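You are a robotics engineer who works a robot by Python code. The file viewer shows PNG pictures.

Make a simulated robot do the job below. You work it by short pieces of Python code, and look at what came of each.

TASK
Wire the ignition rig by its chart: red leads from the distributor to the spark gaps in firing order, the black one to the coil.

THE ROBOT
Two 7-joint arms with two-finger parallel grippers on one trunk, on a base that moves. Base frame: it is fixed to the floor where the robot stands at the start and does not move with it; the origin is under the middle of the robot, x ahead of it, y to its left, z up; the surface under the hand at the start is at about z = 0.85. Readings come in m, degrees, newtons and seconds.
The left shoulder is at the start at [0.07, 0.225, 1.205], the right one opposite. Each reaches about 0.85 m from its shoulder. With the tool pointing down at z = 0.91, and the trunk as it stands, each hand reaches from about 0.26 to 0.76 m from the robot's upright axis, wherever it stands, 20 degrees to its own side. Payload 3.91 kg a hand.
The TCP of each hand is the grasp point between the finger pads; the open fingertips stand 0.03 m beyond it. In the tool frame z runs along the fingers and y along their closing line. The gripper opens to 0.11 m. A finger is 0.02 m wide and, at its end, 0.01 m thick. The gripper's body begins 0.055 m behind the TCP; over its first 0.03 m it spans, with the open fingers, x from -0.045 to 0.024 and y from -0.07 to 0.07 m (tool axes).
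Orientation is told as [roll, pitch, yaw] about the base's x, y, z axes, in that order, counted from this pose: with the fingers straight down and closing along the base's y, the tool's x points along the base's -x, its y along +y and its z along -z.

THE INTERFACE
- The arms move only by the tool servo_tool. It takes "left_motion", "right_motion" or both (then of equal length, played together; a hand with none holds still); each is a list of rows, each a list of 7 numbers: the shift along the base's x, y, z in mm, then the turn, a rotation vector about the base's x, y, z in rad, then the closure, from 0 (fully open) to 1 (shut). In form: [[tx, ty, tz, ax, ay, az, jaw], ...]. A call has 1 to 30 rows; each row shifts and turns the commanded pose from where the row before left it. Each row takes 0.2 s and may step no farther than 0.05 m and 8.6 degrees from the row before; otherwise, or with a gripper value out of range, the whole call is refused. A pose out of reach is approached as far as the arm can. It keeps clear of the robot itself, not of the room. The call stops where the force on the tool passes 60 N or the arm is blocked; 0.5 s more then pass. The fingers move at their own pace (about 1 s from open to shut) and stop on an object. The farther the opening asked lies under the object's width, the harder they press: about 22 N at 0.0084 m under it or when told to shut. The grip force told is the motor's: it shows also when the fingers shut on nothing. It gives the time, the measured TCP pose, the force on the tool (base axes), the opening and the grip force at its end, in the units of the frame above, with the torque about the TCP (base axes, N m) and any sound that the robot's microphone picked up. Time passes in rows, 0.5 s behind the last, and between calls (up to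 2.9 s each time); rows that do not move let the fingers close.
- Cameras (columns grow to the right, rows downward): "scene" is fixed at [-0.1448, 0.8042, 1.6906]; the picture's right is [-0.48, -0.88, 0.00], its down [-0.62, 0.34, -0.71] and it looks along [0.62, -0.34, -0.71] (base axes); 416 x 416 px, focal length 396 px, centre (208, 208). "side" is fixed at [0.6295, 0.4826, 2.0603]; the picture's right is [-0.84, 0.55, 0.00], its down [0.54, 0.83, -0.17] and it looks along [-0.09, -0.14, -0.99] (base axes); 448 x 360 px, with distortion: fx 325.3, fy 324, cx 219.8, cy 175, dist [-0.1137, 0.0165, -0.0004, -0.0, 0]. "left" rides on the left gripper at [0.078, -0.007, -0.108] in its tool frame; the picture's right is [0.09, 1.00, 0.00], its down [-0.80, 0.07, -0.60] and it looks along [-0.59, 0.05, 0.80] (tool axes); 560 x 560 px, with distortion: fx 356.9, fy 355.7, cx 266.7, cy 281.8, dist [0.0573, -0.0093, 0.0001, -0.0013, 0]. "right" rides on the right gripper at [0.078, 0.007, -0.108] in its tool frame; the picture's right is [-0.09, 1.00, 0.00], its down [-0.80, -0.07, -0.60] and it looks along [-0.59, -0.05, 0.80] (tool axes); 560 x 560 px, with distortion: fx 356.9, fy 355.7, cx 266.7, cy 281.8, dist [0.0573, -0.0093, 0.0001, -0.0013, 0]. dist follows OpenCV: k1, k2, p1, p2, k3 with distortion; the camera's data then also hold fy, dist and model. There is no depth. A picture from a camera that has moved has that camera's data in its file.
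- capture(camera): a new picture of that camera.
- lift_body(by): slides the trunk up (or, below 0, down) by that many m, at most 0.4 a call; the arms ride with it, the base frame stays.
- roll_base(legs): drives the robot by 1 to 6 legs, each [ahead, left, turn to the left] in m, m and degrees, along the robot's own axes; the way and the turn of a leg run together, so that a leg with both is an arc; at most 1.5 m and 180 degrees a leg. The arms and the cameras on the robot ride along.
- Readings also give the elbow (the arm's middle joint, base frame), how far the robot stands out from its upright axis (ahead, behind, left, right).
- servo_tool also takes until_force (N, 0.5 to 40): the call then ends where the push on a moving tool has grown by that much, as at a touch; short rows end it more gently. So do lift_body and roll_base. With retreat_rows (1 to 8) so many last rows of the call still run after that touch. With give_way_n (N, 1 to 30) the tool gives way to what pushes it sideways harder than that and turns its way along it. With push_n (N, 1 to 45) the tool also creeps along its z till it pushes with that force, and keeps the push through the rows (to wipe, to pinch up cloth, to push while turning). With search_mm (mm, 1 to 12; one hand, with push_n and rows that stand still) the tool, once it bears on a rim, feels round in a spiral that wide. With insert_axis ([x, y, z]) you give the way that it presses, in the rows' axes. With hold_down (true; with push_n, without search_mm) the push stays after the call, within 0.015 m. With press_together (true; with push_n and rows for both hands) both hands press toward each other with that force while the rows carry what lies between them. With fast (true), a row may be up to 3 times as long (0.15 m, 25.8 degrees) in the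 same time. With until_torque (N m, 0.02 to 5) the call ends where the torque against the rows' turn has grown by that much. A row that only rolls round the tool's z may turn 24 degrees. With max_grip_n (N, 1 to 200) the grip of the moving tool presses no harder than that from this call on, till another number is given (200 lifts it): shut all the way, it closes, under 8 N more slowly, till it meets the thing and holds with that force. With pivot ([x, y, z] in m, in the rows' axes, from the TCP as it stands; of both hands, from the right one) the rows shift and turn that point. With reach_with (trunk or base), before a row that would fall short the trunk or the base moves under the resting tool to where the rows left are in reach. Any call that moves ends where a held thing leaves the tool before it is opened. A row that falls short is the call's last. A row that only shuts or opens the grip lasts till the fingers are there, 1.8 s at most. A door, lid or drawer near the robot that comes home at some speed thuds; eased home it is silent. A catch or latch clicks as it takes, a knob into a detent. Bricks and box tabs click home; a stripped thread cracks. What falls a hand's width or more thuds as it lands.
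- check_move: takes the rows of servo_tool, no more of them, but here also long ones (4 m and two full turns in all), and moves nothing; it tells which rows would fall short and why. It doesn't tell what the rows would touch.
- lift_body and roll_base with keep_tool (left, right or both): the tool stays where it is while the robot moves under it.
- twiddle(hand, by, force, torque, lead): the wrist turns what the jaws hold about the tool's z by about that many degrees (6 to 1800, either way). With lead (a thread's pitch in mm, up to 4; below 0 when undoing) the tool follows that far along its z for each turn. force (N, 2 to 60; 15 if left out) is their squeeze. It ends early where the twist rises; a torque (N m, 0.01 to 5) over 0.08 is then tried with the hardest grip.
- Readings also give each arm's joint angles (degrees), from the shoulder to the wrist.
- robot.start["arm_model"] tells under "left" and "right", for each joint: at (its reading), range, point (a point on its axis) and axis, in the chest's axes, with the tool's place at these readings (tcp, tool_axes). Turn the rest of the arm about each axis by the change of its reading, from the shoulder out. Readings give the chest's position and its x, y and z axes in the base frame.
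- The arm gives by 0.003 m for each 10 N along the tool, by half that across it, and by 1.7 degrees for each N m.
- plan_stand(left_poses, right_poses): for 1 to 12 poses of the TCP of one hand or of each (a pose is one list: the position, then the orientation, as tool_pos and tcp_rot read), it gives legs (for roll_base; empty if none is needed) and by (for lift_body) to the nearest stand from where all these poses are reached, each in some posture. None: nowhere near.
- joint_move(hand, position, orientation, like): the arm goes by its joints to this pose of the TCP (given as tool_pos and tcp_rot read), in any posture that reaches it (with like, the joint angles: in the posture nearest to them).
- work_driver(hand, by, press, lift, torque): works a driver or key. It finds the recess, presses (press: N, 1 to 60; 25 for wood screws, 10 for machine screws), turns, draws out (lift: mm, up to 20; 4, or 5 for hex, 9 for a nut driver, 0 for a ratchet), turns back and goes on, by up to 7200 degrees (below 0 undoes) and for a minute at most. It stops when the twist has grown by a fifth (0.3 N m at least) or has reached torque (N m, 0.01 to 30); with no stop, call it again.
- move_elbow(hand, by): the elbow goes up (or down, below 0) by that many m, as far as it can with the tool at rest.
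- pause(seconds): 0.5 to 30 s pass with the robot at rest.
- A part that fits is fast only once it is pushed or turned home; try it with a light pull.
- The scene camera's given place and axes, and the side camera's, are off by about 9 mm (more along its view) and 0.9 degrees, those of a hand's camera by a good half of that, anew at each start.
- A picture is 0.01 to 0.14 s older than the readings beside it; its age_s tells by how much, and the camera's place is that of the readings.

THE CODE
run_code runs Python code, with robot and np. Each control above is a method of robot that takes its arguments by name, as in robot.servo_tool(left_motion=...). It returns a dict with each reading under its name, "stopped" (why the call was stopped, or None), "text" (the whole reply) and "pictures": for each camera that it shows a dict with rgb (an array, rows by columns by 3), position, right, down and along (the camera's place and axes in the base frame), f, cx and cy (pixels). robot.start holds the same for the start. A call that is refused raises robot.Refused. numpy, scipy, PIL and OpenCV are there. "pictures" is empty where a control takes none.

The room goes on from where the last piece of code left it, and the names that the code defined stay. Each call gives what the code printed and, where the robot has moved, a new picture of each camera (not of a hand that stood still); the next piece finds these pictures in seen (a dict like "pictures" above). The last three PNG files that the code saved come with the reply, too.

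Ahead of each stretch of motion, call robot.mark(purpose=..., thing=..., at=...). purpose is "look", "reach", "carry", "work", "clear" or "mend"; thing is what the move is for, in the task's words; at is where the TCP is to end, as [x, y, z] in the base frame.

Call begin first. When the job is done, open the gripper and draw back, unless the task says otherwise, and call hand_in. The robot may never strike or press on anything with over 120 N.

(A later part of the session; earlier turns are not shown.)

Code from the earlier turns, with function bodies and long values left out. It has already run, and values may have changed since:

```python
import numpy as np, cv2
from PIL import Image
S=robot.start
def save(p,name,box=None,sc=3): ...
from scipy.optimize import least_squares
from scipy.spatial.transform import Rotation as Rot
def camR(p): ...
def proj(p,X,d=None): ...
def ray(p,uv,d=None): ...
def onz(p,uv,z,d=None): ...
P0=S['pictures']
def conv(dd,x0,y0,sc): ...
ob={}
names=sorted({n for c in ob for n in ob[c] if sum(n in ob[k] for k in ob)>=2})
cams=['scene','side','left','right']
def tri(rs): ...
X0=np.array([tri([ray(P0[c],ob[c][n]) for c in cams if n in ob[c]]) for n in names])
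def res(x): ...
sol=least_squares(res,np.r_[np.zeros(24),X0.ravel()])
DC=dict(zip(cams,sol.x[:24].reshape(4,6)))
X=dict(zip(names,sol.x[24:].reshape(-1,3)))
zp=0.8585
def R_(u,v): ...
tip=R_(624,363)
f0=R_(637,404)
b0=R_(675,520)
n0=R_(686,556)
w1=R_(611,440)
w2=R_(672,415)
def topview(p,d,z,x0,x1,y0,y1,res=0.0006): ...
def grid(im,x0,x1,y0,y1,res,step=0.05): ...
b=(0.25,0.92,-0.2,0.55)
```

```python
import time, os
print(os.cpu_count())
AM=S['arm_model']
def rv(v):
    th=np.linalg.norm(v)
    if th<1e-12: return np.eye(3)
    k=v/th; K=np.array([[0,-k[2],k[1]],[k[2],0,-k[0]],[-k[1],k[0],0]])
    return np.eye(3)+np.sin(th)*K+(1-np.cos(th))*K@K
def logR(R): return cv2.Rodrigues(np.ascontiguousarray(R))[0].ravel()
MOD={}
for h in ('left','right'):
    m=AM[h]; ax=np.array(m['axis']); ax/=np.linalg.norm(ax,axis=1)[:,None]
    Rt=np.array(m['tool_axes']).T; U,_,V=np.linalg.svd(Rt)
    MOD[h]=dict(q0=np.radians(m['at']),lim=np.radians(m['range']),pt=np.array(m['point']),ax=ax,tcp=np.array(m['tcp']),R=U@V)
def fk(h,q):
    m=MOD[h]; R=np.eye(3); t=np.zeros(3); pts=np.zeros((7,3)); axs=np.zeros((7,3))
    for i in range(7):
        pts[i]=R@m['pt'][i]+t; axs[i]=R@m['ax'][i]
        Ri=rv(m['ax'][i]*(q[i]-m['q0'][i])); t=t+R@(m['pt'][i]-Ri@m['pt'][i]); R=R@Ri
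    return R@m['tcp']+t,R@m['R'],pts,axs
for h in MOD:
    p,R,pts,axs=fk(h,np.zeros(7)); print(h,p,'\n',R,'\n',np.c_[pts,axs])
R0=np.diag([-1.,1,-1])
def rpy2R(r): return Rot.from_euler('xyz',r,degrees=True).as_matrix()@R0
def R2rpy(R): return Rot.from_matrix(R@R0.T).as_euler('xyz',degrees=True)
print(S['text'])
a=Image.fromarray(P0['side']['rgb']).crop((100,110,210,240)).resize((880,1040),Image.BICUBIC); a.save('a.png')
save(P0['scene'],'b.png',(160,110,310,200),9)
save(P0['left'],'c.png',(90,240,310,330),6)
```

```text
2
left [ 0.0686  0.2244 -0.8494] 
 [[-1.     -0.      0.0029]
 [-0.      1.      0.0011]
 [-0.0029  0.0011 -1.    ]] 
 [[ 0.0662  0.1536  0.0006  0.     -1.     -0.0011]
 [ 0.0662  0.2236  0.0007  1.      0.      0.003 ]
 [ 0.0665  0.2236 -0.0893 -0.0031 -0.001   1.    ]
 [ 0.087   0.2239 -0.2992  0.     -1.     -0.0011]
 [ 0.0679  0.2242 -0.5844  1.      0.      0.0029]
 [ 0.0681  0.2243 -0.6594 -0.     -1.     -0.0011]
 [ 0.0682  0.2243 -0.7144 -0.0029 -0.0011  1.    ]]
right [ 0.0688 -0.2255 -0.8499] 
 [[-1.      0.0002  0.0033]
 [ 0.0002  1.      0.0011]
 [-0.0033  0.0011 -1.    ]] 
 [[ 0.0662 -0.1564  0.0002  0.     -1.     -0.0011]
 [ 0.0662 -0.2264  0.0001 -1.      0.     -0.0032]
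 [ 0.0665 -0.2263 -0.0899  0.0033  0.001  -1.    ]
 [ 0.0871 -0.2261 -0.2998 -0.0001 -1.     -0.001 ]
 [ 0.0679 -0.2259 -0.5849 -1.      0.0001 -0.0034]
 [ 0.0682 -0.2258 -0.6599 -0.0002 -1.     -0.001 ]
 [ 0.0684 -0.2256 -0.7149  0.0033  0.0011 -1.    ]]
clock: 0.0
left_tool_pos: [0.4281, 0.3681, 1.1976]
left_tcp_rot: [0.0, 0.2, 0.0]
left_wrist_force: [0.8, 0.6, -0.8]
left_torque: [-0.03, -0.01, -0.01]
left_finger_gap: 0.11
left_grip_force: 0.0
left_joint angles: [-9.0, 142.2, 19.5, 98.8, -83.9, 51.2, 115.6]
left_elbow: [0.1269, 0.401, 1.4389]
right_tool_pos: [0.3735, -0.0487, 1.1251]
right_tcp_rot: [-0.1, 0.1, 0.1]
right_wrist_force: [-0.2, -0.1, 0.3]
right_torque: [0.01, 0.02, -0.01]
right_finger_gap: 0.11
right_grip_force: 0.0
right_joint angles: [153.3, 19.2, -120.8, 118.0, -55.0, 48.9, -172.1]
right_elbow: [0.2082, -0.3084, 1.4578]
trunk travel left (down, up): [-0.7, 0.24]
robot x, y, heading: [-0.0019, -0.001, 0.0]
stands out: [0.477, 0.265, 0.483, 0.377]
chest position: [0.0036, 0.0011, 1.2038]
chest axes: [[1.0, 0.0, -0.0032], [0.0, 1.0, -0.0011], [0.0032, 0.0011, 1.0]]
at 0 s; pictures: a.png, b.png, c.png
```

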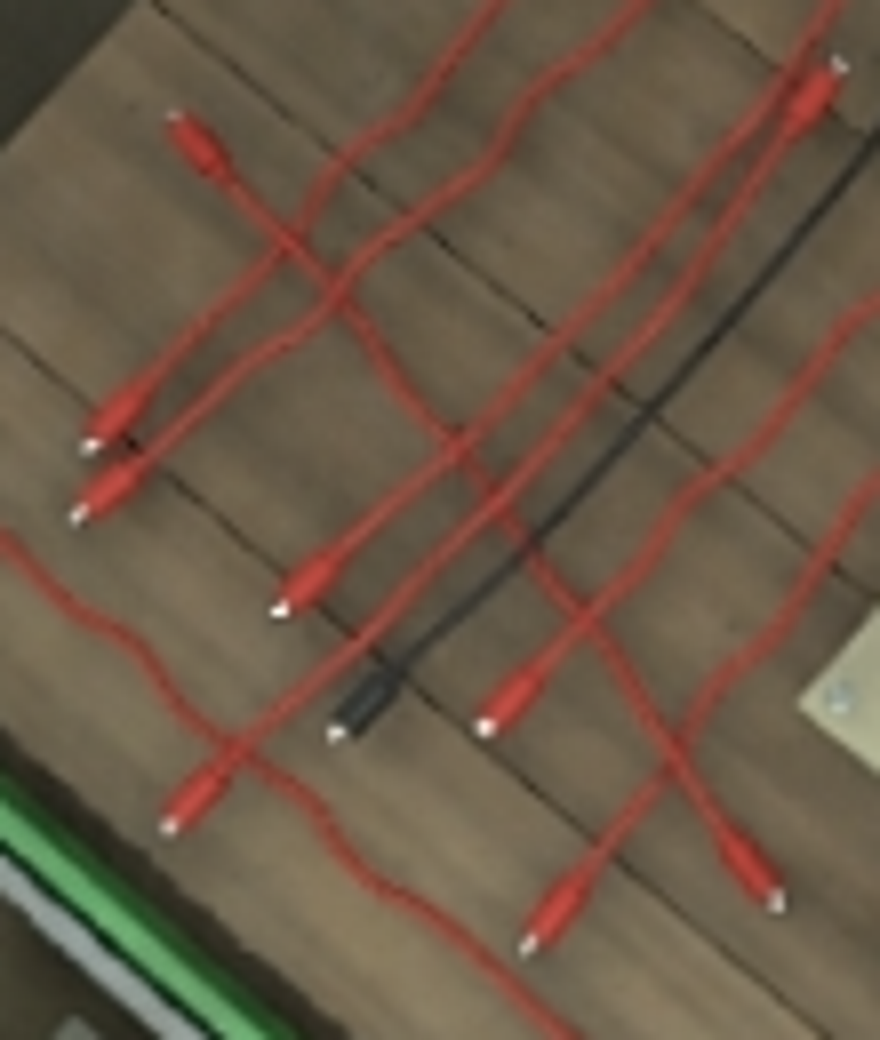

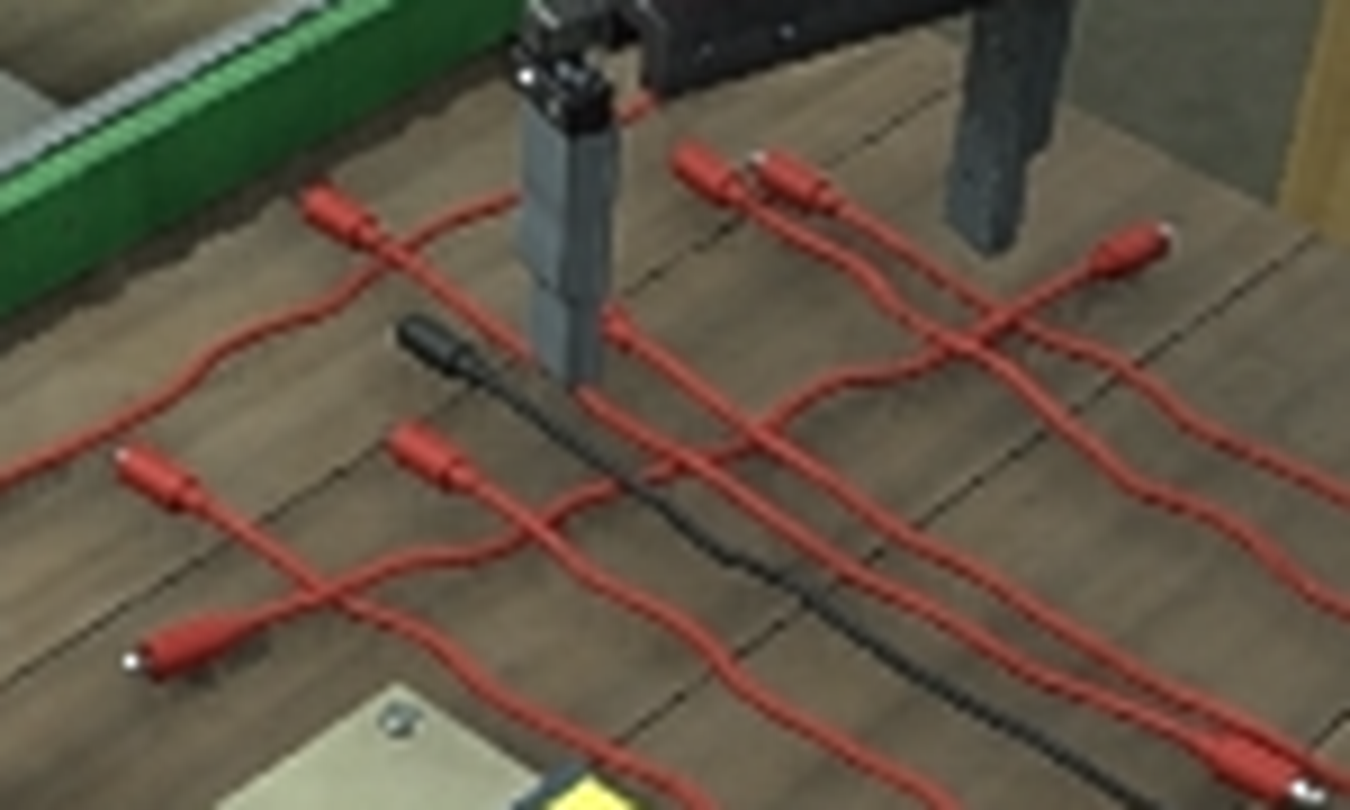

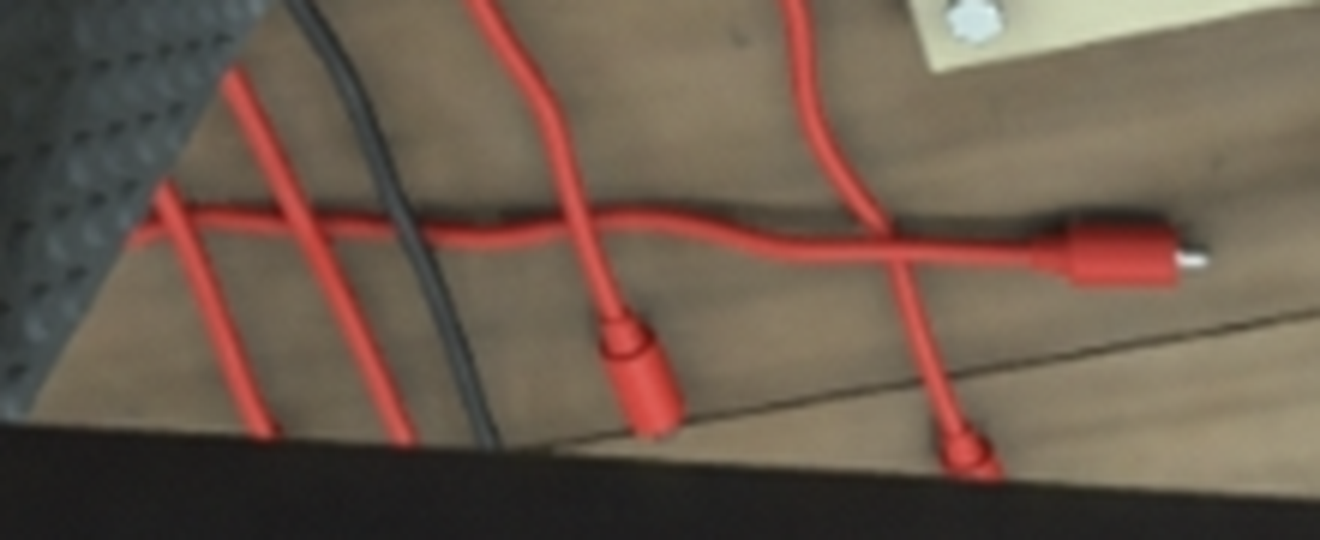

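```python
import shutil, importlib.util
print(shutil.which('gcc'),shutil.which('cc'),importlib.util.find_spec('numba'))
TH=np.arctan2(*(X['g4']-X['g1']+X['g8']-X['g5'])[1::-1]); print(np.degrees(TH))
RT=rv(np.array([0,0,TH]))
def toT(p): return np.asarray(p)@RT
def frT(p): return np.asarray(p)@RT.T
for n in X: print(n,toT(X[n]))
def tv(c,r): # top.png pixel -> base, corrected for height
    p=np.array([0.95-r*0.0008,0.9-c*0.0008,0.855]); uv=proj(P0['side'],p,DC['side'])[0]; return onz(P0['side'],uv,0.8575,DC['side'])
# tip and a point on the cable just behind the boot
PL=dict(An=((1216,700),(1200,648)),Af=((1045,124),(1059,178)),Bn=((1148,685),(1132,634)),Bf=((1011,98),(1021,152)),
 Cn=((1082,742),(1058,692)),Cf=((896,171),(907,224)),Dn=((1000,624),(979,574)),Df=((823,52),(836,104)),
 Kn=((997,737),(977,686)),Kf=((816,161),(827,214)),En=((932,817),(918,765)),Ef=((772,238),(784,290)),
 Fn=((864,757),(843,708)),Ff=((652,192),(668,244)),Gl=((594,325),(648,323)),Gr=((1194,268),(1140,276)),Hl=((523,205),(575,190)),Hr=((1100,27),(1047,40)))
plug={}
for k,(t,c) in PL.items():
    t=tv(*t); c=tv(*c); u=(t-c)/np.linalg.norm(t-c); plug[k]=(t-u*0.022,u)
    print(k,toT(plug[k][0]),round(np.degrees(np.arctan2(*toT(u)[1::-1]))))
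save(P0['side'],'a.png',(200,0,448,160),5)
save(P0['scene'],'b.png',(230,180,416,416),5)
```

```text
None None None
17.62204995131102
An [ 0.351  -0.187   0.8585]
Bn [ 0.3821 -0.1382  0.8585]
C [0.5001 0.3853 0.9637]
Cn [ 0.3516 -0.0743  0.8585]
Dn [ 0.4617 -0.0406  0.8585]
En [0.3294 0.0569 0.8585]
Gl [0.7858 0.1967 0.8585]
Gr [ 0.6841 -0.2743  0.8585]
Hl [0.8948 0.2222 0.8585]
Kn [ 0.377  -0.0114  0.8585]
T0 [0.4588 0.4023 0.9636]
T1 [0.4814 0.4283 0.9634]
T2 [0.5173 0.4272 0.9637]
T3 [0.5418 0.4027 0.9637]
T4 [0.5419 0.3684 0.9636]
T5 [0.5174 0.3436 0.9636]
T6 [0.483  0.344  0.9636]
T7 [0.4586 0.3681 0.9637]
b1 [0.3657 0.6114 0.8692]
b4 [0.6972 0.6102 0.8692]
b8 [0.6951 0.1592 0.8691]
coil [0.6511 0.3854 0.9934]
g1 [0.4164 0.5484 0.9286]
g2 [0.4725 0.5483 0.9286]
g3 [0.529  0.5484 0.9287]
g4 [0.5852 0.5487 0.9286]
g6 [0.4718 0.222  0.9286]
g7 [0.528  0.2219 0.9287]
g8 [0.5843 0.2218 0.9287]
g5 [0.4156 0.2221 0.9286]
An [ 0.3725 -0.1867  0.8575] 179
Af [ 0.8081 -0.1944  0.8575] -3
Bn [ 0.4003 -0.1384  0.8575] 180
Bf [ 0.8362 -0.1733  0.8575] -7
Cn [ 0.3727 -0.0713  0.8575] -172
Cf [ 0.8084 -0.0686  0.8575] -6
Dn [ 0.4824 -0.0385  0.8575] -175
Df [ 0.9165 -0.0427  0.8575] -4
Kn [ 0.3972 -0.0095  0.8575] -176
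Kf [ 0.8353 -0.0102  0.8575] -6
En [0.3521 0.0569 0.8575] 177
Ef [0.7873 0.0414 0.8575] -5
Fn [0.4141 0.0972 0.8575] -174
Ff [0.8513 0.12   0.8575] -1
Gl [0.7802 0.1749 0.8575] 75
Gr [ 0.688  -0.2524  0.8575] -99
Hl [0.894  0.1991 0.8575] 88
Hr [ 0.892  -0.2389  0.8575] -94
at 0 s; pictures: a.png, b.png
```

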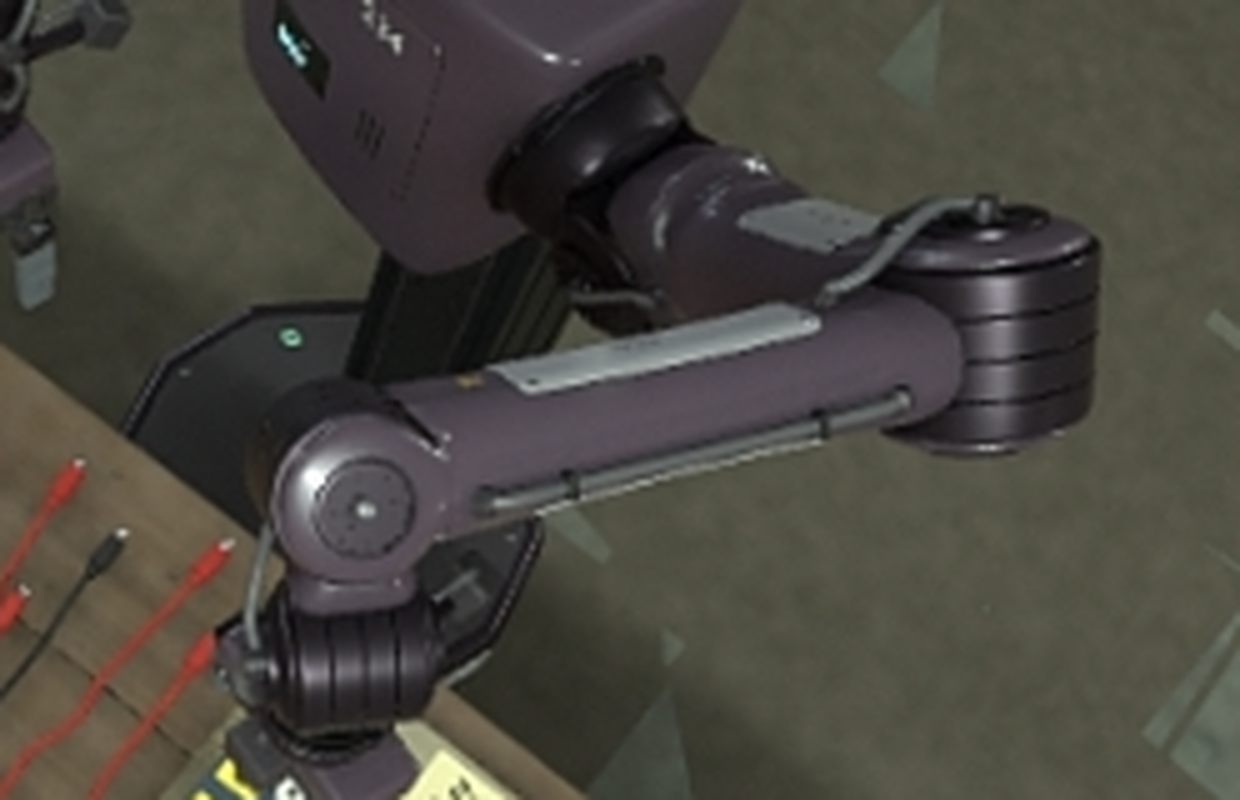

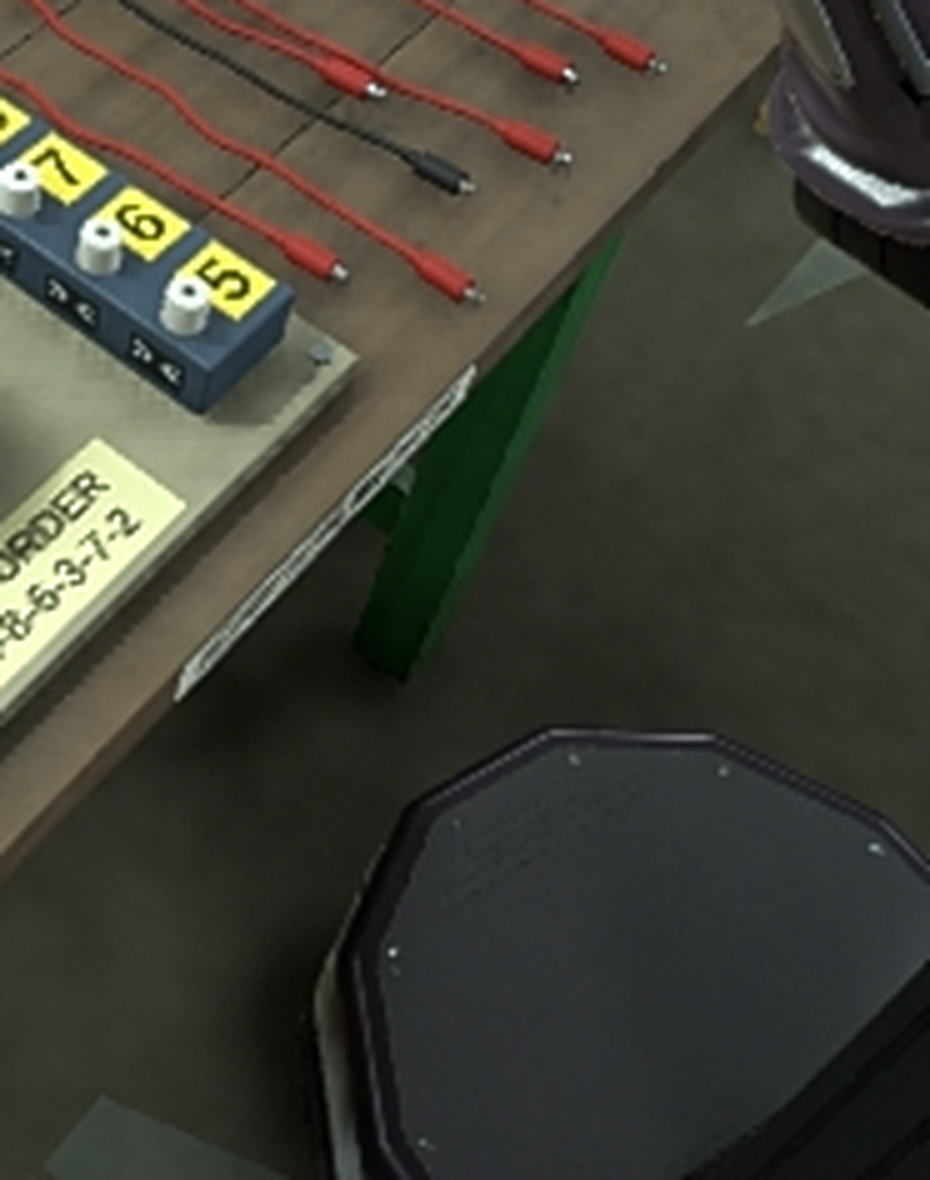

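```python
for uv in [(405,683),(355,650)]: print('leg',toT(onz(P0['scene'],(230+uv[0]/5,180+uv[1]/5),0,DC['scene'])))
for z in (0.2,0.3):
  print(z,[np.round(onz(P0['scene'],(230+u/5,180+v/5),z,DC['scene'])[:2],3) for u,v in [(550,730),(715,735),(880,812),(410,805),(340,965),(365,1120)]])
print('edge',[toT(onz(P0['side'],(40+u/4,30+v/4),0.85,DC['side'])) for u,v in [(538,80),(1300,680),(95,555)]])
print('rail',[toT(onz(P0['side'],(40+u/4,30+v/4),0.92,DC['side'])) for u,v in [(68,560),(830,1230)]])
# chart corners
print('chart top',toT(tri([ray(P0['side'],(40+616/4,30+965/4),DC['side']),ray(P0['scene'],(352/3,335/3),DC['scene'])])), 'foot',toT(onz(P0['side'],(40+748/4,30+803/4),0.85,DC['side'])))
def brv(k,th):
    K=np.array([[0,-k[2],k[1]],[k[2],0,-k[0]],[-k[1],k[0],0]])
    return np.eye(3)+np.sin(th)[:,None,None]*K+(1-np.cos(th))[:,None,None]*(K@K)
def bfk(h,q):
    m=MOD[h]; N=len(q); R=np.tile(np.eye(3),(N,1,1)); t=np.zeros((N,3)); pts=np.zeros((N,7,3)); axs=np.zeros((N,7,3))
    for i in range(7):
        pts[:,i]=R@m['pt'][i]+t; axs[:,i]=R@m['ax'][i]
        R=R@brv(m['ax'][i],q[:,i]-m['q0'][i]); t=pts[:,i]-R@m['pt'][i]
    return R@m['tcp']+t,R@m['R'],pts,axs
def bik(h,P,Rg,q,it=40,marg=np.radians(4),null=0.1):
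    lim=MOD[h]['lim']; lo=lim[:,0]+marg; hi=lim[:,1]-marg; mid=lim.mean(1); half=(hi-lo)/2; q=np.clip(q.copy(),lo,hi)
    for k in range(it):
        p,R,pts,axs=bfk(h,q)
        e=np.c_[P-p,0.25*Rot.from_matrix(Rg@R.transpose(0,2,1)).as_rotvec()]
        J=np.concatenate([np.cross(axs,p[:,None]-pts),0.25*axs],2).transpose(0,2,1)
        s=(q-mid)/half
        w=np.ones_like(q)
        g=-(s**5)*(null if k<it-8 else 0)
        for rep in range(2):
            Jw=J*w[:,None,:]; A=Jw@J.transpose(0,2,1)+np.eye(6)*3e-4
            dq=w*g+(Jw.transpose(0,2,1)@np.linalg.solve(A,(e-(J@(w*g)[...,None])[...,0])[...,None]))[...,0]
            w=np.where(((q>=hi-1e-6)&(dq>0))|((q<=lo+1e-6)&(dq<0)),1e-4,w)
        n=np.abs(dq).max(1,keepdims=True); q=np.clip(q+dq*np.minimum(1,0.5/np.maximum(n,1e-9)),lo,hi)
    p,R,pts,axs=bfk(h,q)
    err=np.linalg.norm(P-p,axis=1)+0.25*np.linalg.norm(Rot.from_matrix(Rg@R.transpose(0,2,1)).as_rotvec(),axis=1)
    return q,err,pts
ez=np.array([0,0,1.])
def dirv(deg): return np.array([np.cos(np.radians(deg)),np.sin(np.radians(deg)),0])
def toolR(u,w,phi,s):
    ph=np.radians(phi); z=np.cos(ph)*u+np.sin(ph)*w; x=s*(-np.sin(ph)*u+np.cos(ph)*w); return np.array([x,np.cross(z,x),z]).T
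GO=0.019
def graspT(k,phi,s):
    c,u=plug[k]; R=toolR(toT(u),-ez,phi,s); return toT(c)-GO*R[:,2],R
def insT(n,yaw,phi,s,up=0.0):
    R=toolR(-ez,dirv(yaw),phi,s); return toT(X[n])+ez*(0.018+up)-GO*R[:,2],R
rng=np.random.default_rng(0)
def best(h,poses,stand,ns=10):
    a,b,hd,z=stand; Rb=rv(np.array([0,0,np.radians(hd)])); o=np.array([a,b,z])
    P=np.repeat([(p-o)@Rb for p,R in poses],ns,0); Rg=np.repeat([Rb.T@R for p,R in poses],ns,0)
    lim=MOD[h]['lim']; q=lim.mean(1)+(lim[:,1]-lim[:,0])*0.35*rng.uniform(-1,1,(len(P),7))
    q,err,pts=bik(h,P,Rg,q)
    mg=np.degrees(np.minimum(q-lim[:,0],lim[:,1]-q)).min(1)
    sc=np.where(err<0.002,mg,-err*1000).reshape(-1,ns); i=sc.argmax(1)
    return sc.max(1),q.reshape(-1,ns,7)[np.arange(len(i)),i],pts.reshape(-1,ns,7,3)[np.arange(len(i)),i]
t=time.time()
near=['An','Bn','Cn','Dn','Kn','En','Fn','Gl','Hl']; far=['Af','Bf','Cf','Df','Kf','Ef','Ff','Gr','Hr']
for st in [(0,0,-17.6,1.2),(0.1,0,0,1.2),(0.1,0,0,1.35),(0.1,-0.05,40,1.2),(0.1,-0.05,40,1.35),(0.12,0.1,20,1.3)]:
    print(st)
    for s in (1,-1):
        print(' s',s,'L',np.round(best('left',[graspT(k,55,s) for k in near],st)[0]),'R',np.round(best('right',[graspT(k,55,s) for k in far],st)[0]))
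print(time.time()-t)
```

```text
leg [ 0.3628 -0.2529  0.    ]
leg [ 0.4169 -0.2488  0.    ]
0.2 [array([ 0.264, -0.1  ]), array([ 0.196, -0.218]), array([ 0.084, -0.287]), array([0.267, 0.045]), array([0.192, 0.174]), array([0.095, 0.227])]
0.3 [array([ 0.236, -0.039]), array([ 0.173, -0.15 ]), array([ 0.068, -0.214]), array([0.239, 0.096]), array([0.169, 0.216]), array([0.079, 0.265])]
edge [array([ 0.3109, -0.3284,  0.85  ]), array([0.3176, 0.6338, 0.85  ]), array([ 0.9607, -0.3367,  0.85  ])]
rail [array([ 0.9681, -0.3185,  0.92  ]), array([0.974 , 0.5802, 0.92  ])]
chart top [0.8898 0.2953 1.1116] foot [0.7383 0.2989 0.85  ]
(0, 0, -17.6, 1.2)
 s 1 L [  18.   18.   25.   14.   19.  -37.   10.   18. -143.] R [ -68. -110. -146. -297. -182. -194. -252.  -91. -301.]
 s -1 L [   7.    6.    7.    6. -115.    7.    7.   20. -151.] R [-106. -103. -139. -246. -182. -164. -241.  -97. -337.]
(0.1, 0, 0, 1.2)
 s 1 L [ -25.    5.   21.   18.   22. -127.   17.   21. -127.] R [  42.   38.   35.  -22.   16.   21.  -70.  -19. -117.]
 s -1 L [ -31.    4.   12.    7.  -25.    4. -104.   21. -143.] R [  42.   36.   34.  -24.   21.   20.  -76.  -32. -148.]
(0.1, 0, 0, 1.35)
 s 1 L [ -56.  -28.   17.    6.   17.   20.   15.  -26. -174.] R [  45.   30.   25.  -91.  -18.    7.  -97.   22. -159.]
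 s -1 L [ -99.  -69.    7.    5.    8.    9.   10.  -26. -160.] R [  45.   31.   26.  -91.  -18.    7. -103.   26. -176.]
(0.1, -0.05, 40, 1.2)
 s 1 L [-220. -198.  -99. -161. -198. -304.  -47. -173. -308.] R [37. 37. 34. 45. 34. 30. 42. 15. 18.]
 s -1 L [-196. -198.  -99. -179.  -86. -187.  -47. -174. -311.] R [40. 33. 32. 43. 21. 30. 40. 15. 20.]
(0.1, -0.05, 40, 1.35)
 s 1 L [-163. -161.  -97. -179.  -84.  -56.  -56. -202. -334.] R [ 51.  55.  57.  49.  58.  53.  43.  18. -29.]
 s -1 L [-163. -156.  -86. -177.  -79.  -56.  -53. -204. -335.] R [ 58.  60.  58.  46.  53.  50.  43.  17. -29.]
(0.12, 0.1, 20, 1.3)
 s 1 L [-231. -209. -148. -175.  -78.  -92.   -9. -128. -244.] R [ 54.  51.  51.  48.  44.  51.  48.  11. -40.]
 s -1 L [-228. -207. -124. -171.  -78.  -24.   -9. -129. -244.] R [ 53.  51.  52.  50.  54.  51.  47.  12. -40.]
3.308915376663208
at 0 s; pictures: none, as the robot has not moved
```

```python
t=time.time()
def bests(h,items,ns=8):
    # items: (pose, stand)
    P=[];Rg=[]
    for (p,R),(a,b,hd,z) in items:
        Rb=rv(np.array([0,0,np.radians(hd)])); P.append((p-np.array([a,b,z]))@Rb); Rg.append(Rb.T@R)
    P=np.repeat(P,ns,0); Rg=np.repeat(Rg,ns,0)
    lim=MOD[h]['lim']; q=lim.mean(1)+(lim[:,1]-lim[:,0])*0.35*rng.uniform(-1,1,(len(P),7))
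    q,err,pts=bik(h,P,Rg,q,it=45,null=0.2)
    mg=np.degrees(np.minimum(q-lim[:,0],lim[:,1]-q)).min(1)
    sc=np.where(err<0.002,mg,-err*1000).reshape(-1,ns); i=sc.argmax(1)
    return sc.max(1),np.degrees(q.reshape(-1,ns,7)[np.arange(len(i)),i])
bs=np.arange(-0.3,0.41,0.1)
for z in (1.2,1.32):
  for hd in (-20,0,20):
    print('z',z,'hd',hd,'stand b',bs)
    for h,k in (('left','Kn'),('right','Kf'),('right','Kn'),('left','Kf')):
        print('  ',h,k,np.round(bests(h,[(graspT(k,60,1),(0.12,b,hd,z)) for b in bs],14)[0]))
print(time.time()-t)
```

```text
z 1.2 hd -20 stand b [-0.3 -0.2 -0.1  0.   0.1  0.2  0.3  0.4]
   left Kn [  15.   10.   11.   19.   23.   25.   -2. -110.]
   right Kf [-308. -234. -148. -101.  -20.   10.   16.   -8.]
   right Kn [-249. -185. -121.    5.   18.   15.   10.    5.]
   left Kf [  34.   35.   37.   39.   26.   20.  -66. -160.]
z 1.2 hd 0 stand b [-0.3 -0.2 -0.1  0.   0.1  0.2  0.3  0.4]
   left Kn [  10.   11.   17.   21.   16.  -30. -129. -226.]
   right Kf [-181.  -95.   -8.   21.   34.   30.   38.   36.]
   right Kn [-130.  -33.   15.   21.   16.    9.    9.   15.]
   left Kf [  30.   35.   32.   22.   -7. -112. -189. -303.]
z 1.2 hd 20 stand b [-0.3 -0.2 -0.1  0.   0.1  0.2  0.3  0.4]
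   left Kn [  11.   16.   19.    7. -145. -180. -248. -371.]
   right Kf [-63.  19.  33.  34.  36.  31.  36.  38.]
   right Kn [-6. 23. 22. 17.  9. 10. 15. 26.]
   left Kf [  15.    9.  -21. -116. -174. -224. -314. -412.]
z 1.32 hd -20 stand b [-0.3 -0.2 -0.1  0.   0.1  0.2  0.3  0.4]
   left Kn [  17.   14.   16.   19.   21.   20.  -30. -154.]
   right Kf [-318. -238. -164. -106.  -95.  -32.  -31.  -47.]
   right Kn [-235. -150.  -74.   -3.   13.   12.    9.    6.]
   left Kf [  53.   47.   51.   48.   34.  -14.  -98. -168.]
z 1.32 hd 0 stand b [-0.3 -0.2 -0.1  0.   0.1  0.2  0.3  0.4]
   left Kn [   9.   13.   17.   19.   12.  -49. -147. -257.]
   right Kf [-214. -140.  -70.   12.   31.   42.   42.   35.]
   right Kn [-150.  -52.   11.   17.   15.   12.    8.   10.]
   left Kf [  40.   42.   31.   12.  -78. -121. -202. -291.]
z 1.32 hd 20 stand b [-0.3 -0.2 -0.1  0.   0.1  0.2  0.3  0.4]
   left Kn [  11.   13.   14.    4.  -70. -159. -240. -324.]
   right Kf [-95. -24.  33.  42.  51.  51.  48.  54.]
   right Kn [-32.  19.  20.  18.  15.  11.  16.  24.]
   left Kf [ -31.  -33. -109. -109. -162. -237. -315. -407.]
4.183993101119995
at 0 s; pictures: none, as the robot has not moved
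```

```python
yaws=np.arange(-120,121,20)
for st in [(0.0,0.385,0,1.2),(0.0,0.385,0,1.32),(0.1,0.385,0,1.32),(0.1,0.2,0,1.32),(0.1,0.1,15,1.32),(0.1,0.2,-20,1.32)]:
    print(st,yaws)
    for h,n in (('left','T3'),('left','T1'),('left','g4'),('left','g1'),('right','T5'),('right','T0'),('right','g8'),('right','g5'),('right','coil')):
        print('  %5s %4s'%(h,n),np.round(bests(h,[(insT(n,y,60,1),st) for y in yaws],8)[0]))
```

```text
(0.0, 0.385, 0, 1.2) [-120 -100  -80  -60  -40  -20    0   20   40   60   80  100  120]
   left   T3 [  23.   42.   46.   33.   25.   22.   26.   10.  -53. -111. -177. -201. -217.]
   left   T1 [  29.   43.   34.   21.   13.   10.   13.   -3.  -50. -176. -134. -226. -177.]
   left   g4 [ 14.  25.  46.  46.  35.  27.  26.  30.  10. -34. -91. -36. -55.]
   left   g1 [  14.   23.   26.   13.    5.  -31.  -23.    6.  -18.  -31.  -47. -284. -105.]
  right   T5 [-199. -178. -143. -151.  -71.    7.   21.   16.   19.   28.   40.   39.   18.]
  right   T0 [-206. -317. -265. -204.  -96.  -35.   16.   14.   12.   19.   29.   43.   37.]
  right   g8 [-58. -52. -92. -35.  10.  29.  26.  27.  35.  46.  45.  26.  15.]
  right   g5 [-190.  -68.  -50.  -33.  -20.    4.  -24.  -33.    4.   14.   24.   26.   14.]
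  right coil [-208. -141.  -70.   -3.    9.   22.   39.   45.   48.   53.   46.   29.  -26.]
(0.0, 0.385, 0, 1.32) [-120 -100  -80  -60  -40  -20    0   20   40   60   80  100  120]
   left   T3 [  18.   38.   42.   44.   35.   34.   39.   20.    6.  -44.  -65. -110. -155.]
   left   T1 [  20.   37.   43.   32.   24.   23.   28.   13.  -30. -103. -143. -136. -149.]
   left   g4 [-14.  14.  42.  52.  47.  40.  40.  40.  20.   8. -17.   4. -44.]
   left   g1 [  11.   21.   32.   28.   20.   16.   15.   14.    5.  -59.  -73. -162. -111.]
  right   T5 [-146. -116. -145.  -74.   -6.   16.   34.   28.   30.   38.   48.   35.   19.]
  right   T0 [-204. -183. -155. -120.  -58.    7.   24.   26.   24.   30.   40.   41.  -52.]
  right   g8 [-48.   4.   4.   8.  20.  39.  40.  40.  47.  51.  42.  23. -12.]
  right   g5 [-111. -205.  -73.  -69.    5.   13.   15.   16.   20.   28.   33.   21.   12.]
  right coil [-196. -140.  -79.  -13.   19.   32.   44.   53.   56.    4.   47.   24.  -56.]
(0.1, 0.385, 0, 1.32) [-120 -100  -80  -60  -40  -20    0   20   40   60   80  100  120]
   left   T3 [  27.   33.   36.   26.   19.   21.   23.    6.  -72. -134. -142. -171. -171.]
   left   T1 [  25.   36.   25.   16.   10.   10.   17.    8.  -49. -145. -139. -139. -212.]
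   left   g4 [  10.   27.   39.   37.   30.   24.   26.   25.    9.  -47. -108. -115.  -78.]
   left   g1 [   4.   15.   24.   16.   10.    8.   -5.    5.    7.  -84. -156.  -49. -190.]
  right   T5 [-180. -238. -143. -125.  -57.    6.   20.   17.   15.   21.   31.   31.   27.]
  right   T0 [-263. -282. -186. -177.  -86.    4.   17.   15.   12.   14.   23.   33.   31.]
  right   g8 [-53. -69. -83. -49.   8.  25.  26.  24.  29.  39.  39.  28.   9.]
  right   g5 [-293.  -51. -158.  -54.    7.    5.   -7.    8.   10.   15.   23.   16.    4.]
  right coil [-184. -135.  -80. -131.    4.   17.   38.   33.   35.   44.   47.   40.    8.]
(0.1, 0.2, 0, 1.32) [-120 -100  -80  -60  -40  -20    0   20   40   60   80  100  120]
   left   T3 [ -34.   19.   34.   29.   21.   13.   13.   17.    5.  -55.  -75. -199. -118.]
   left   T1 [   6.    4.   29.   25.   15.    8.    6.    7.   12.  -74.  -60.  -78. -211.]
   left   g4 [  5.   6.  28.  42.  44.  34.  27.  27.  31.  14. -19. -80.  -6.]
   left   g1 [   4.    9.   32.   36.   27.   20.   14.    6.   11.    4.  -37. -131. -157.]
  right   T5 [-282. -242. -189. -131.  -65.   -5.    4.   28.   32.   33.   41.   42.   35.]
  right   T0 [-319. -286. -238. -179. -111.  -39.    9.   16.   30.   33.   39.   43.   33.]
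  right   g8 [-178. -141.  -91.  -55.  -14.   12.   11.   35.   33.   39.   46.   39.   25.]
  right   g5 [-155. -182. -236. -169.  -80.  -70.    4.   13.   15.   15.   21.   30.   26.]
  right coil [-323. -275. -212. -145.  -80.  -11.   16.   27.   36.   40.   38.   28.    4.]
(0.1, 0.1, 15, 1.32) [-120 -100  -80  -60  -40  -20    0   20   40   60   80  100  120]
   left   T3 [  9.   9.  30.  43.  37.  27.  21.  23.  23.   6. -55. -89. -77.]
   left   T1 [  10.    6.   21.   36.   30.   20.   14.   15.   19.    5.  -66.  -84. -138.]
   left   g4 [-84. -43.  19.  29.   9.  54.  44.  40.  42.  31.  15.   5.   5.]
   left   g1 [   4.   12.    9.   25.   45.   34.   24.   20.   20.   22.    7.  -61. -110.]
  right   T5 [-246. -254. -205. -145.  -78.  -16.   12.   27.   39.   36.   41.   51.   44.]
  right   T0 [-267. -308. -261. -208. -138. -192.   -3.   14.   25.   38.   43.   43.   37.]
  right   g8 [-173. -147. -107.  -66.  -48.    6.   20.   30.   33.   35.   43.   41.   33.]
  right   g5 [-273. -179. -241. -205. -162.  -68. -106.   18.   18.   18.   19.   28.   31.]
  right coil [-320. -278. -224. -160.  -96.  -26.   13.   26.   37.   43.   43.   37.   20.]
(0.1, 0.2, -20, 1.32) [-120 -100  -80  -60  -40  -20    0   20   40   60   80  100  120]
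   left   T3 [  13.   39.   34.   24.   16.    8.    6.    7.    8.  -54. -150. -155.  -81.]
   left   T1 [  25.   35.   29.   21.   14.    6.   -8.  -10.    7.  -39. -100. -114. -114.]
   left   g4 [  9.  12.  51.  44.  40.  32.  24.  20.  16.  14. -17. -24.   8.]
   left   g1 [  4.  39.  29.  16.   6.   7. -39. -19.   6.   6. -31. -85. -52.]
  right   T5 [-342. -298. -241. -179. -120.  -60.    4.   16.   28.   32.   30.   20.    4.]
  right   T0 [-372. -340. -391. -307. -176. -122.  -67.    5.   19.   25.   24.   17.   -3.]
  right   g8 [-250. -201. -329.  -73.  -10.   12.   24.   37.   44.   43.   37.   24.    4.]
  right   g5 [-253. -221. -179. -138.  -63.  -10.   20.   22.   23.   26.   34.   36.  -84.]
  right coil [-432. -380. -324. -261. -195. -125.  -59.    4.   11.   12.    4.  -62. -122.]
at 0 s; pictures: none, as the robot has not moved
```

```python
GO=0.028
def insT(n,yaw,phi,s,up=0.0):
    R=toolR(-ez,dirv(yaw),phi,s); return toT(X[n])+ez*(0.0145+up)-GO*R[:,2],R
PH=65
Lins=[('T3',-10),('T4',0),('C',0),('T6',5),('T1',-30),('g4',-20),('g3',-20),('g2',-30),('g1',-40)]
Rins=[('g8',80),('g7',85),('g6',70),('g5',60),('coil',90),('T2',35),('T5',20),('T7',35),('T0',25)]
t=time.time()
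print(near,far,Lins,Rins)
for st in [(0.12,0.05,5,1.28),(0.12,0.0,5,1.28),(0.12,0.0,10,1.28),(0.15,0.0,0,1.28),(0.15,0.05,0,1.25),(0.15,0.05,-8,1.25),(0.12,-0.08,10,1.28),(0.15,0.0,8,1.33),(0.15,0.0,8,1.2)]:
    print(st)
    print('  Lpick',np.round(bests('left',[(graspT(k,PH,1),st) for k in near],16)[0]),' Rpick',np.round(bests('right',[(graspT(k,PH,1),st) for k in far],16)[0]))
    print('  Lins ',np.round(bests('left',[(insT(n,y,PH,1),st) for n,y in Lins],16)[0]),' Rins ',np.round(bests('right',[(insT(n,y,PH,1),st) for n,y in Rins],16)[0]))
print(time.time()-t)
st=(0.13,0.03,5,1.28)
print(np.round(bests('left',[(graspT(k,PH,1),st) for k in near]+[(insT(n,y,PH,1),st) for n,y in Lins],24)[1]))
print(np.round(bests('right',[(graspT(k,PH,1),st) for k in far]+[(insT(n,y,PH,1),st) for n,y in Rins],24)[1]))
```

```text
['An', 'Bn', 'Cn', 'Dn', 'Kn', 'En', 'Fn', 'Gl', 'Hl'] ['Af', 'Bf', 'Cf', 'Df', 'Kf', 'Ef', 'Ff', 'Gr', 'Hr'] [('T3', -10), ('T4', 0), ('C', 0), ('T6', 5), ('T1', -30), ('g4', -20), ('g3', -20), ('g2', -30), ('g1', -40)] [('g8', 80), ('g7', 85), ('g6', 70), ('g5', 60), ('coil', 90), ('T2', 35), ('T5', 20), ('T7', 35), ('T0', 25)]
(0.12, 0.05, 5, 1.28)
  Lpick [ -94.  -53.    9.    5.   17.   19.   19.    6. -136.]  Rpick [ 41.  36.  39. -29.  33.  30.  -4.   8. -73.]
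  Lins  [ 15.   9.   6. -11.  23.  50.  45.  44.  41.]  Rins  [ 46.  40.  26.  21.  21.   4.   9.   9. -36.]
(0.12, 0.0, 5, 1.28)
  Lpick [ -46.   -9.   18.   15.   19.   19.   17.   16. -121.]  Rpick [ 40.  38.  35. -24.  25.  24. -53.   7. -77.]
  Lins  [21. 13. 11.  4. 32. 55. 49. 46. 29.]  Rins  [ 47.  45.  32.  28.   9. -56. -23. -13. -84.]
(0.12, 0.0, 10, 1.28)
  Lpick [ -73.  -37.   12.    7.   18.   18.   17.   -5. -140.]  Rpick [ 39.  41.  38.  -3.  32.  28.  -9.   6. -56.]
  Lins  [23. 15. 12.  6. 32. 61. 54. 51. 50.]  Rins  [ 48.  42.  29.  26.  19. -27.   5.   6. -59.]
(0.15, 0.0, 0, 1.28)
  Lpick [-14.   8.  22.  19.  20.  19.  17.  22. -66.]  Rpick [ 33.  37.  31. -17.  21.  20. -73.   6. -77.]
  Lins  [ 18.   9.   9. -10.  30.  47.  37.  26.  16.]  Rins  [  43.   45.   32.   29.    4.  -90.  -58.  -42. -118.]
(0.15, 0.05, 0, 1.25)
  Lpick [-98. -16.  16.  17.  22.  21.  19.  17. -92.]  Rpick [ 33.  36.  31.  17.  29.  26.   6.   6. -53.]
  Lins  [  8. -15. -29. -62.  18.  41.  36.  34.  27.]  Rins  [ 42.  36.  22.  17.  17. -30.  -4.   4. -69.]
(0.15, 0.05, -8, 1.25)
  Lpick [-14.   9.  23.  20.  23.  20.  18.  11. -33.]  Rpick [ 28.  34.  28. -27.  16.  16. -74.   6. -90.]
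  Lins  [  7. -26. -32. -71.  18.  35.  25.  23.  14.]  Rins  [ 42.  42.  26.  20.   4. -68. -42. -19. -93.]
(0.12, -0.08, 10, 1.28)
  Lpick [  -2.    9.   20.   16.   18.   16.   15.   16. -140.]  Rpick [ 39.  37.  31. -31.  19.  17. -94.   5. -88.]
  Lins  [34. 24. 22. 13. 42. 62. 60. 57. 41.]  Rins  [  40.   41.   39.   30.  -29. -121.  -77.  -67. -135.]
(0.15, 0.0, 8, 1.33)
  Lpick [ -59.  -23.   15.  -21.   18.   17.   17.   13. -121.]  Rpick [ 40.  45.  36.  -3.  33.  30. -13.  11. -54.]
  Lins  [26. 19. 17. 12. 37. 63. 48. 40. 27.]  Rins  [ 49.  45.  35.  25.  16. -60. -28. -16. -91.]
(0.15, 0.0, 8, 1.2)
  Lpick [-89. -11.  17.  16.  22.  21.  19.  15. -79.]  Rpick [ 27.  31.  27.  27.  28.  23.  13. -69. -10.]
  Lins  [ 11.  -6. -23. -75.  21.  45.  37.  35.  34.]  Rins  [ 37.  31.  18.  16.  21. -40. -11.  -6. -76.]
7.0423972606658936
[[  64.  -19.  -94.   68.  -80.   -0.   -8.]
 [  71.  -19. -100.   65.  -80.    9.  -10.]
 [  82.  -10. -112.   86.  -65.   18.   10.]
 [  86.  -13. -118.   66.  -68.   32.  -10.]
 [  85.   -2. -115.   91.  -65.   20.    2.]
 [  87.    8. -117.  107.  -64.   14.   -0.]
 [  88.   17. -117.  101.  -65.   18.   -6.]
 [  55.   -9.  -38.   31.  -13.  -86.  111.]
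 [  68.  -11.  -36.   12.  -18.  -75.  124.]
 [ -18.  109.  -47.  128.   44.  -12. -103.]
 [  -8.   96.  -54.  135.   43.  -29. -116.]
 [ 153.   75.  131.  137.   59.  -24. -116.]
 [  34.   87. -112.  140.   67.  -28. -137.]
 [  -9.  114.  -65.  118.   48.   20. -104.]
 [  25.   94.  -75.   91.   24.   25.  -99.]
 [  27.  100.  -87.   96.   33.   25.  -98.]
 [  25.  102.  -92.   93.   41.   39.  -99.]
 [  48.  105. -113.   89.   34.   56. -108.]]
[[  30.   19.   -8.   70.  -44.  -67.   56.]
 [  39.   19.  -19.   61.  -42.  -64.   65.]
 [  41.   15.  -32.   64.  -46.  -66.   81.]
 [  66.   -8.  -14.    7.    0.  -49.   23.]
 [  60.    9.  -57.   44.  -52.  -50.  101.]
 [  55.    7.  -56.   54.  -55.  -58.  108.]
 [  62.  -19.  -32.   12.   -7.  -54.   47.]
 [  24.   18.  -18.   79.    2. -108.  111.]
 [  65.    5.  -27.   13.   -4.  -77.  108.]
 [  54.   30.  -85.   97.  -16.   -3. -124.]
 [  45.   32.  -78.  103.  -23.   -6. -131.]
 [  55.   31. -106.  117.   10.  -29. -125.]
 [  49.   23. -117.  121.   39.  -45. -143.]
 [  75.   -5.  -95.   54.  -19.   19. -111.]
 [  52.  -19. -102.   74.   21.  -64. -115.]
 [  62.  -18. -108.   83.    3.  -88.  -82.]
 [  60.  -18. -115.   88.   29.  -79. -108.]
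 [  57.  -19. -110.   85.   25.  -83. -105.]]
at 0 s; pictures: none, as the robot has not moved
```

```python
from scipy.spatial.transform import Slerp
def interp(poses,n=8):
    out=[poses[0]]
    for (p0,Ra),(p1,Rb) in zip(poses[:-1],poses[1:]):
        w=logR(Rb@Ra.T)
        for t in np.linspace(0,1,n+1)[1:]: out.append((p0+(p1-p0)*t,rv(w*t)@Ra))
    return out
def track(h,poses,stand,ns=10):
    a,b,hd,z=stand; Rb=rv(np.array([0,0,np.radians(hd)])); o=np.array([a,b,z]); lim=MOD[h]['lim']
    q=lim.mean(1)+(lim[:,1]-lim[:,0])*0.35*rng.uniform(-1,1,(ns,7)); worst=np.full(ns,99.); Q=[];PT=[]
    for i,(p,R) in enumerate(poses):
        q,err,pts=bik(h,np.tile((p-o)@Rb,(ns,1)),np.tile(Rb.T@R,(ns,1,1)),q,it=50 if i==0 else 13,null=0.2)
        mg=np.degrees(np.minimum(q-lim[:,0],lim[:,1]-q)).min(1)
        worst=np.minimum(worst,np.where(err<0.003,mg,-err*1000)); Q.append(np.degrees(q)); PT.append(pts@Rb.T+o)
    j=worst.argmax(); return worst[j],np.array(Q)[:,j],np.array(PT)[:,j]
def up(pose,d): return (pose[0]+np.array(d if np.ndim(d) else [0,0,d]),pose[1])
def cyc(k,n,yaw,phi,s): 
    g=graspT(k,phi,s); return interp([up(g,0.1),g,up(g,0.15),insT(n,yaw,phi,s,0.1),insT(n,yaw,phi,s)],5)
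t=time.time()
for st in [(0.13,-0.03,5,1.28),(0.13,-0.05,5,1.24),(0.13,-0.05,10,1.28),(0.13,-0.05,5,1.33),(0.11,-0.08,8,1.28)]:
    print(st,[round(track(h,cyc(*a),st)[0]) for h,a in [('left',('Cn','T3',-10,65,1)),('right',('Cf','g8',80,62,-1)),('left',('Bn','T4',0,65,1)),('right',('Bf','g6',70,62,-1))]])
st=(0.13,-0.05,5,1.28)
for h,a in [('left',('Cn','T3',-10,65,1)),('right',('Cf','g8',80,62,-1))]:
    w,Q,PT=track(h,cyc(*a),st); print(h,w); print(np.c_[np.round(Q),PT[:,3],PT[:,5]][[0,5,10,11,12,13,14,15,20]])
print(time.time()-t)
```

```text
(0.13, -0.03, 5, 1.28) [-61, 5, -58, 7]
(0.13, -0.05, 5, 1.24) [-79, 8, -65, 7]
(0.13, -0.05, 10, 1.28) [-32, 8, -202, 7]
(0.13, -0.05, 5, 1.33) [-158, 5, -40, 8]
(0.11, -0.08, 8, 1.28) [-12, 5, -14, 8]
left -140.9689747720604
[[ 102.        6.     -111.      111.      -60.       28.       18.        0.4696    0.2176    1.3346    0.4639   -0.0585    1.1551]
 [  86.        3.     -116.      100.      -61.       16.        9.        0.4745    0.2048    1.251     0.4639   -0.0585    1.0551]
 [ 108.        8.     -106.      113.      -62.       34.       21.        0.4604    0.2268    1.3668    0.4639   -0.0585    1.2051]
 [ 117.       26.     -110.      132.      -64.       20.       15.        0.4161    0.3119    1.4039    0.4336    0.0353    1.2327]
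 [  97.       51.      -88.      140.      -80.       -0.       -4.        0.3585    0.4164    1.306     0.4203    0.1215    1.2435]
 [  24.       68.      -10.      140.      -80.      -17.      -41.        0.2184    0.4597    1.1829    0.4204    0.2361    1.2452]
 [ -26.       43.       48.      140.      -80.      -20.      -92.        0.0784    0.3849    1.0853    0.3575    0.3392    1.2067]
 [ -30.       33.       55.      125.      -63.       -5.     -123.        0.0502    0.3476    1.0665    0.3472    0.4369    1.1703]
 [ -36.       29.       43.      116.      -47.       -2.     -139.        0.025     0.3255    1.0666    0.3472    0.4369    1.0703]]
right 6.3826544140419195
[[ 88.      13.     -98.      63.     -67.     -22.     -32.       0.5152  -0.2905   1.2655   0.7066  -0.058    1.15  ]
 [ 73.      11.     -92.      53.     -56.     -31.     -45.       0.5031  -0.2802   1.1926   0.7066  -0.058    1.05  ]
 [ 87.      14.     -87.      63.     -76.     -27.     -34.       0.515   -0.2955   1.2689   0.7066  -0.058    1.2   ]
 [ 90.      11.     -87.      62.     -78.     -11.     -12.       0.5162  -0.2791   1.2796   0.6988  -0.0356   1.2181]
 [ 89.      12.     -86.      67.     -73.      -0.      11.       0.5159  -0.2852   1.2753   0.683   -0.0226   1.2198]
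 [ 83.      15.     -81.      77.     -63.       2.      34.       0.5126  -0.3028   1.247    0.6544  -0.0118   1.2057]
 [ 72.      17.     -76.      87.     -51.      -4.      53.       0.5008  -0.3148   1.1961   0.6103   0.0042   1.179 ]
 [ 59.      15.     -72.      95.     -35.     -15.      65.       0.4753  -0.3089   1.1338   0.5509   0.0323   1.1456]
 [ 49.      14.     -76.      86.     -26.     -11.      51.       0.447   -0.3038   1.0911   0.5509   0.0322   1.0456]]
11.24191164970398
at 0 s; pictures: none, as the robot has not moved
```

```python
last=S
def pose(h,r=None):
    r=r or last; return np.array(r[h+'_tool_pos']),rpy2R(r[h+'_tcp_rot'])
def longrows(start,poses,jaw=0.5):
    rows=[]; p0,Ra=start
    for p,R in poses:
        rows.append([*((p-p0)*1000),*logR(R@Ra.T),jaw]); p0,Ra=p,R
    return [[float(x) for x in r] for r in rows]
def emu(ps,st):
    a,b,hd,z=st; Rb=rv(np.array([0,0,np.radians(hd)])); o=np.array([a,b,z-1.2038])
    return [((p-o)@Rb,Rb.T@R) for p,R in ps]
st=(0.13,-0.05,5,1.28)
gl=graspT('Cn',65,1); gr=graspT('Cf',62,-1)
t=time.time()
r=robot.check_move(left_motion=longrows(pose('left'),emu([up(gl,0.1),gl,up(gl,0.15),insT('T3',-10,65,1,0.1),insT('T3',-10,65,1)],st)))
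print(r,time.time()-t)
r=robot.check_move(right_motion=longrows(pose('right'),emu([up(gr,0.1),gr,up(gr,0.15),insT('g8',80,62,-1,0.1),insT('g8',80,62,-1)],st)))
print(r['text'],time.time()-t)
```

```text
{'stopped': None, 'text': 'left hand would fall short: row 1, 2, 3, 4, 5 (row 1: joint 1, 2 at its end (1 is at the shoulder); short by 0.126 m and 42.0 degrees; another posture of the arm reaches the last pose; with reach_with the robot looks for a place from which the rows are in reach)', 'left hand would fall short': 'row 1, 2, 3, 4, 5 (row 1: joint 1, 2 at its end (1 is at the shoulder); short by 0.126 m and 42.0 degrees; another posture of the arm reaches the last pose; with reach_with the robot looks for a place from which the rows are in reach)', 'pictures': {}} 0.6947436332702637
right hand would fall short: row 1, 2, 3, 4, 5 (row 1: joint 1, 3, 7 at its end (1 is at the shoulder); short by 0.328 m and 153.0 degrees; another posture of the arm reaches the last pose; with reach_with the robot looks for a place from which the rows are in reach) 1.5944035053253174
at 0 s; pictures: scene, side
```

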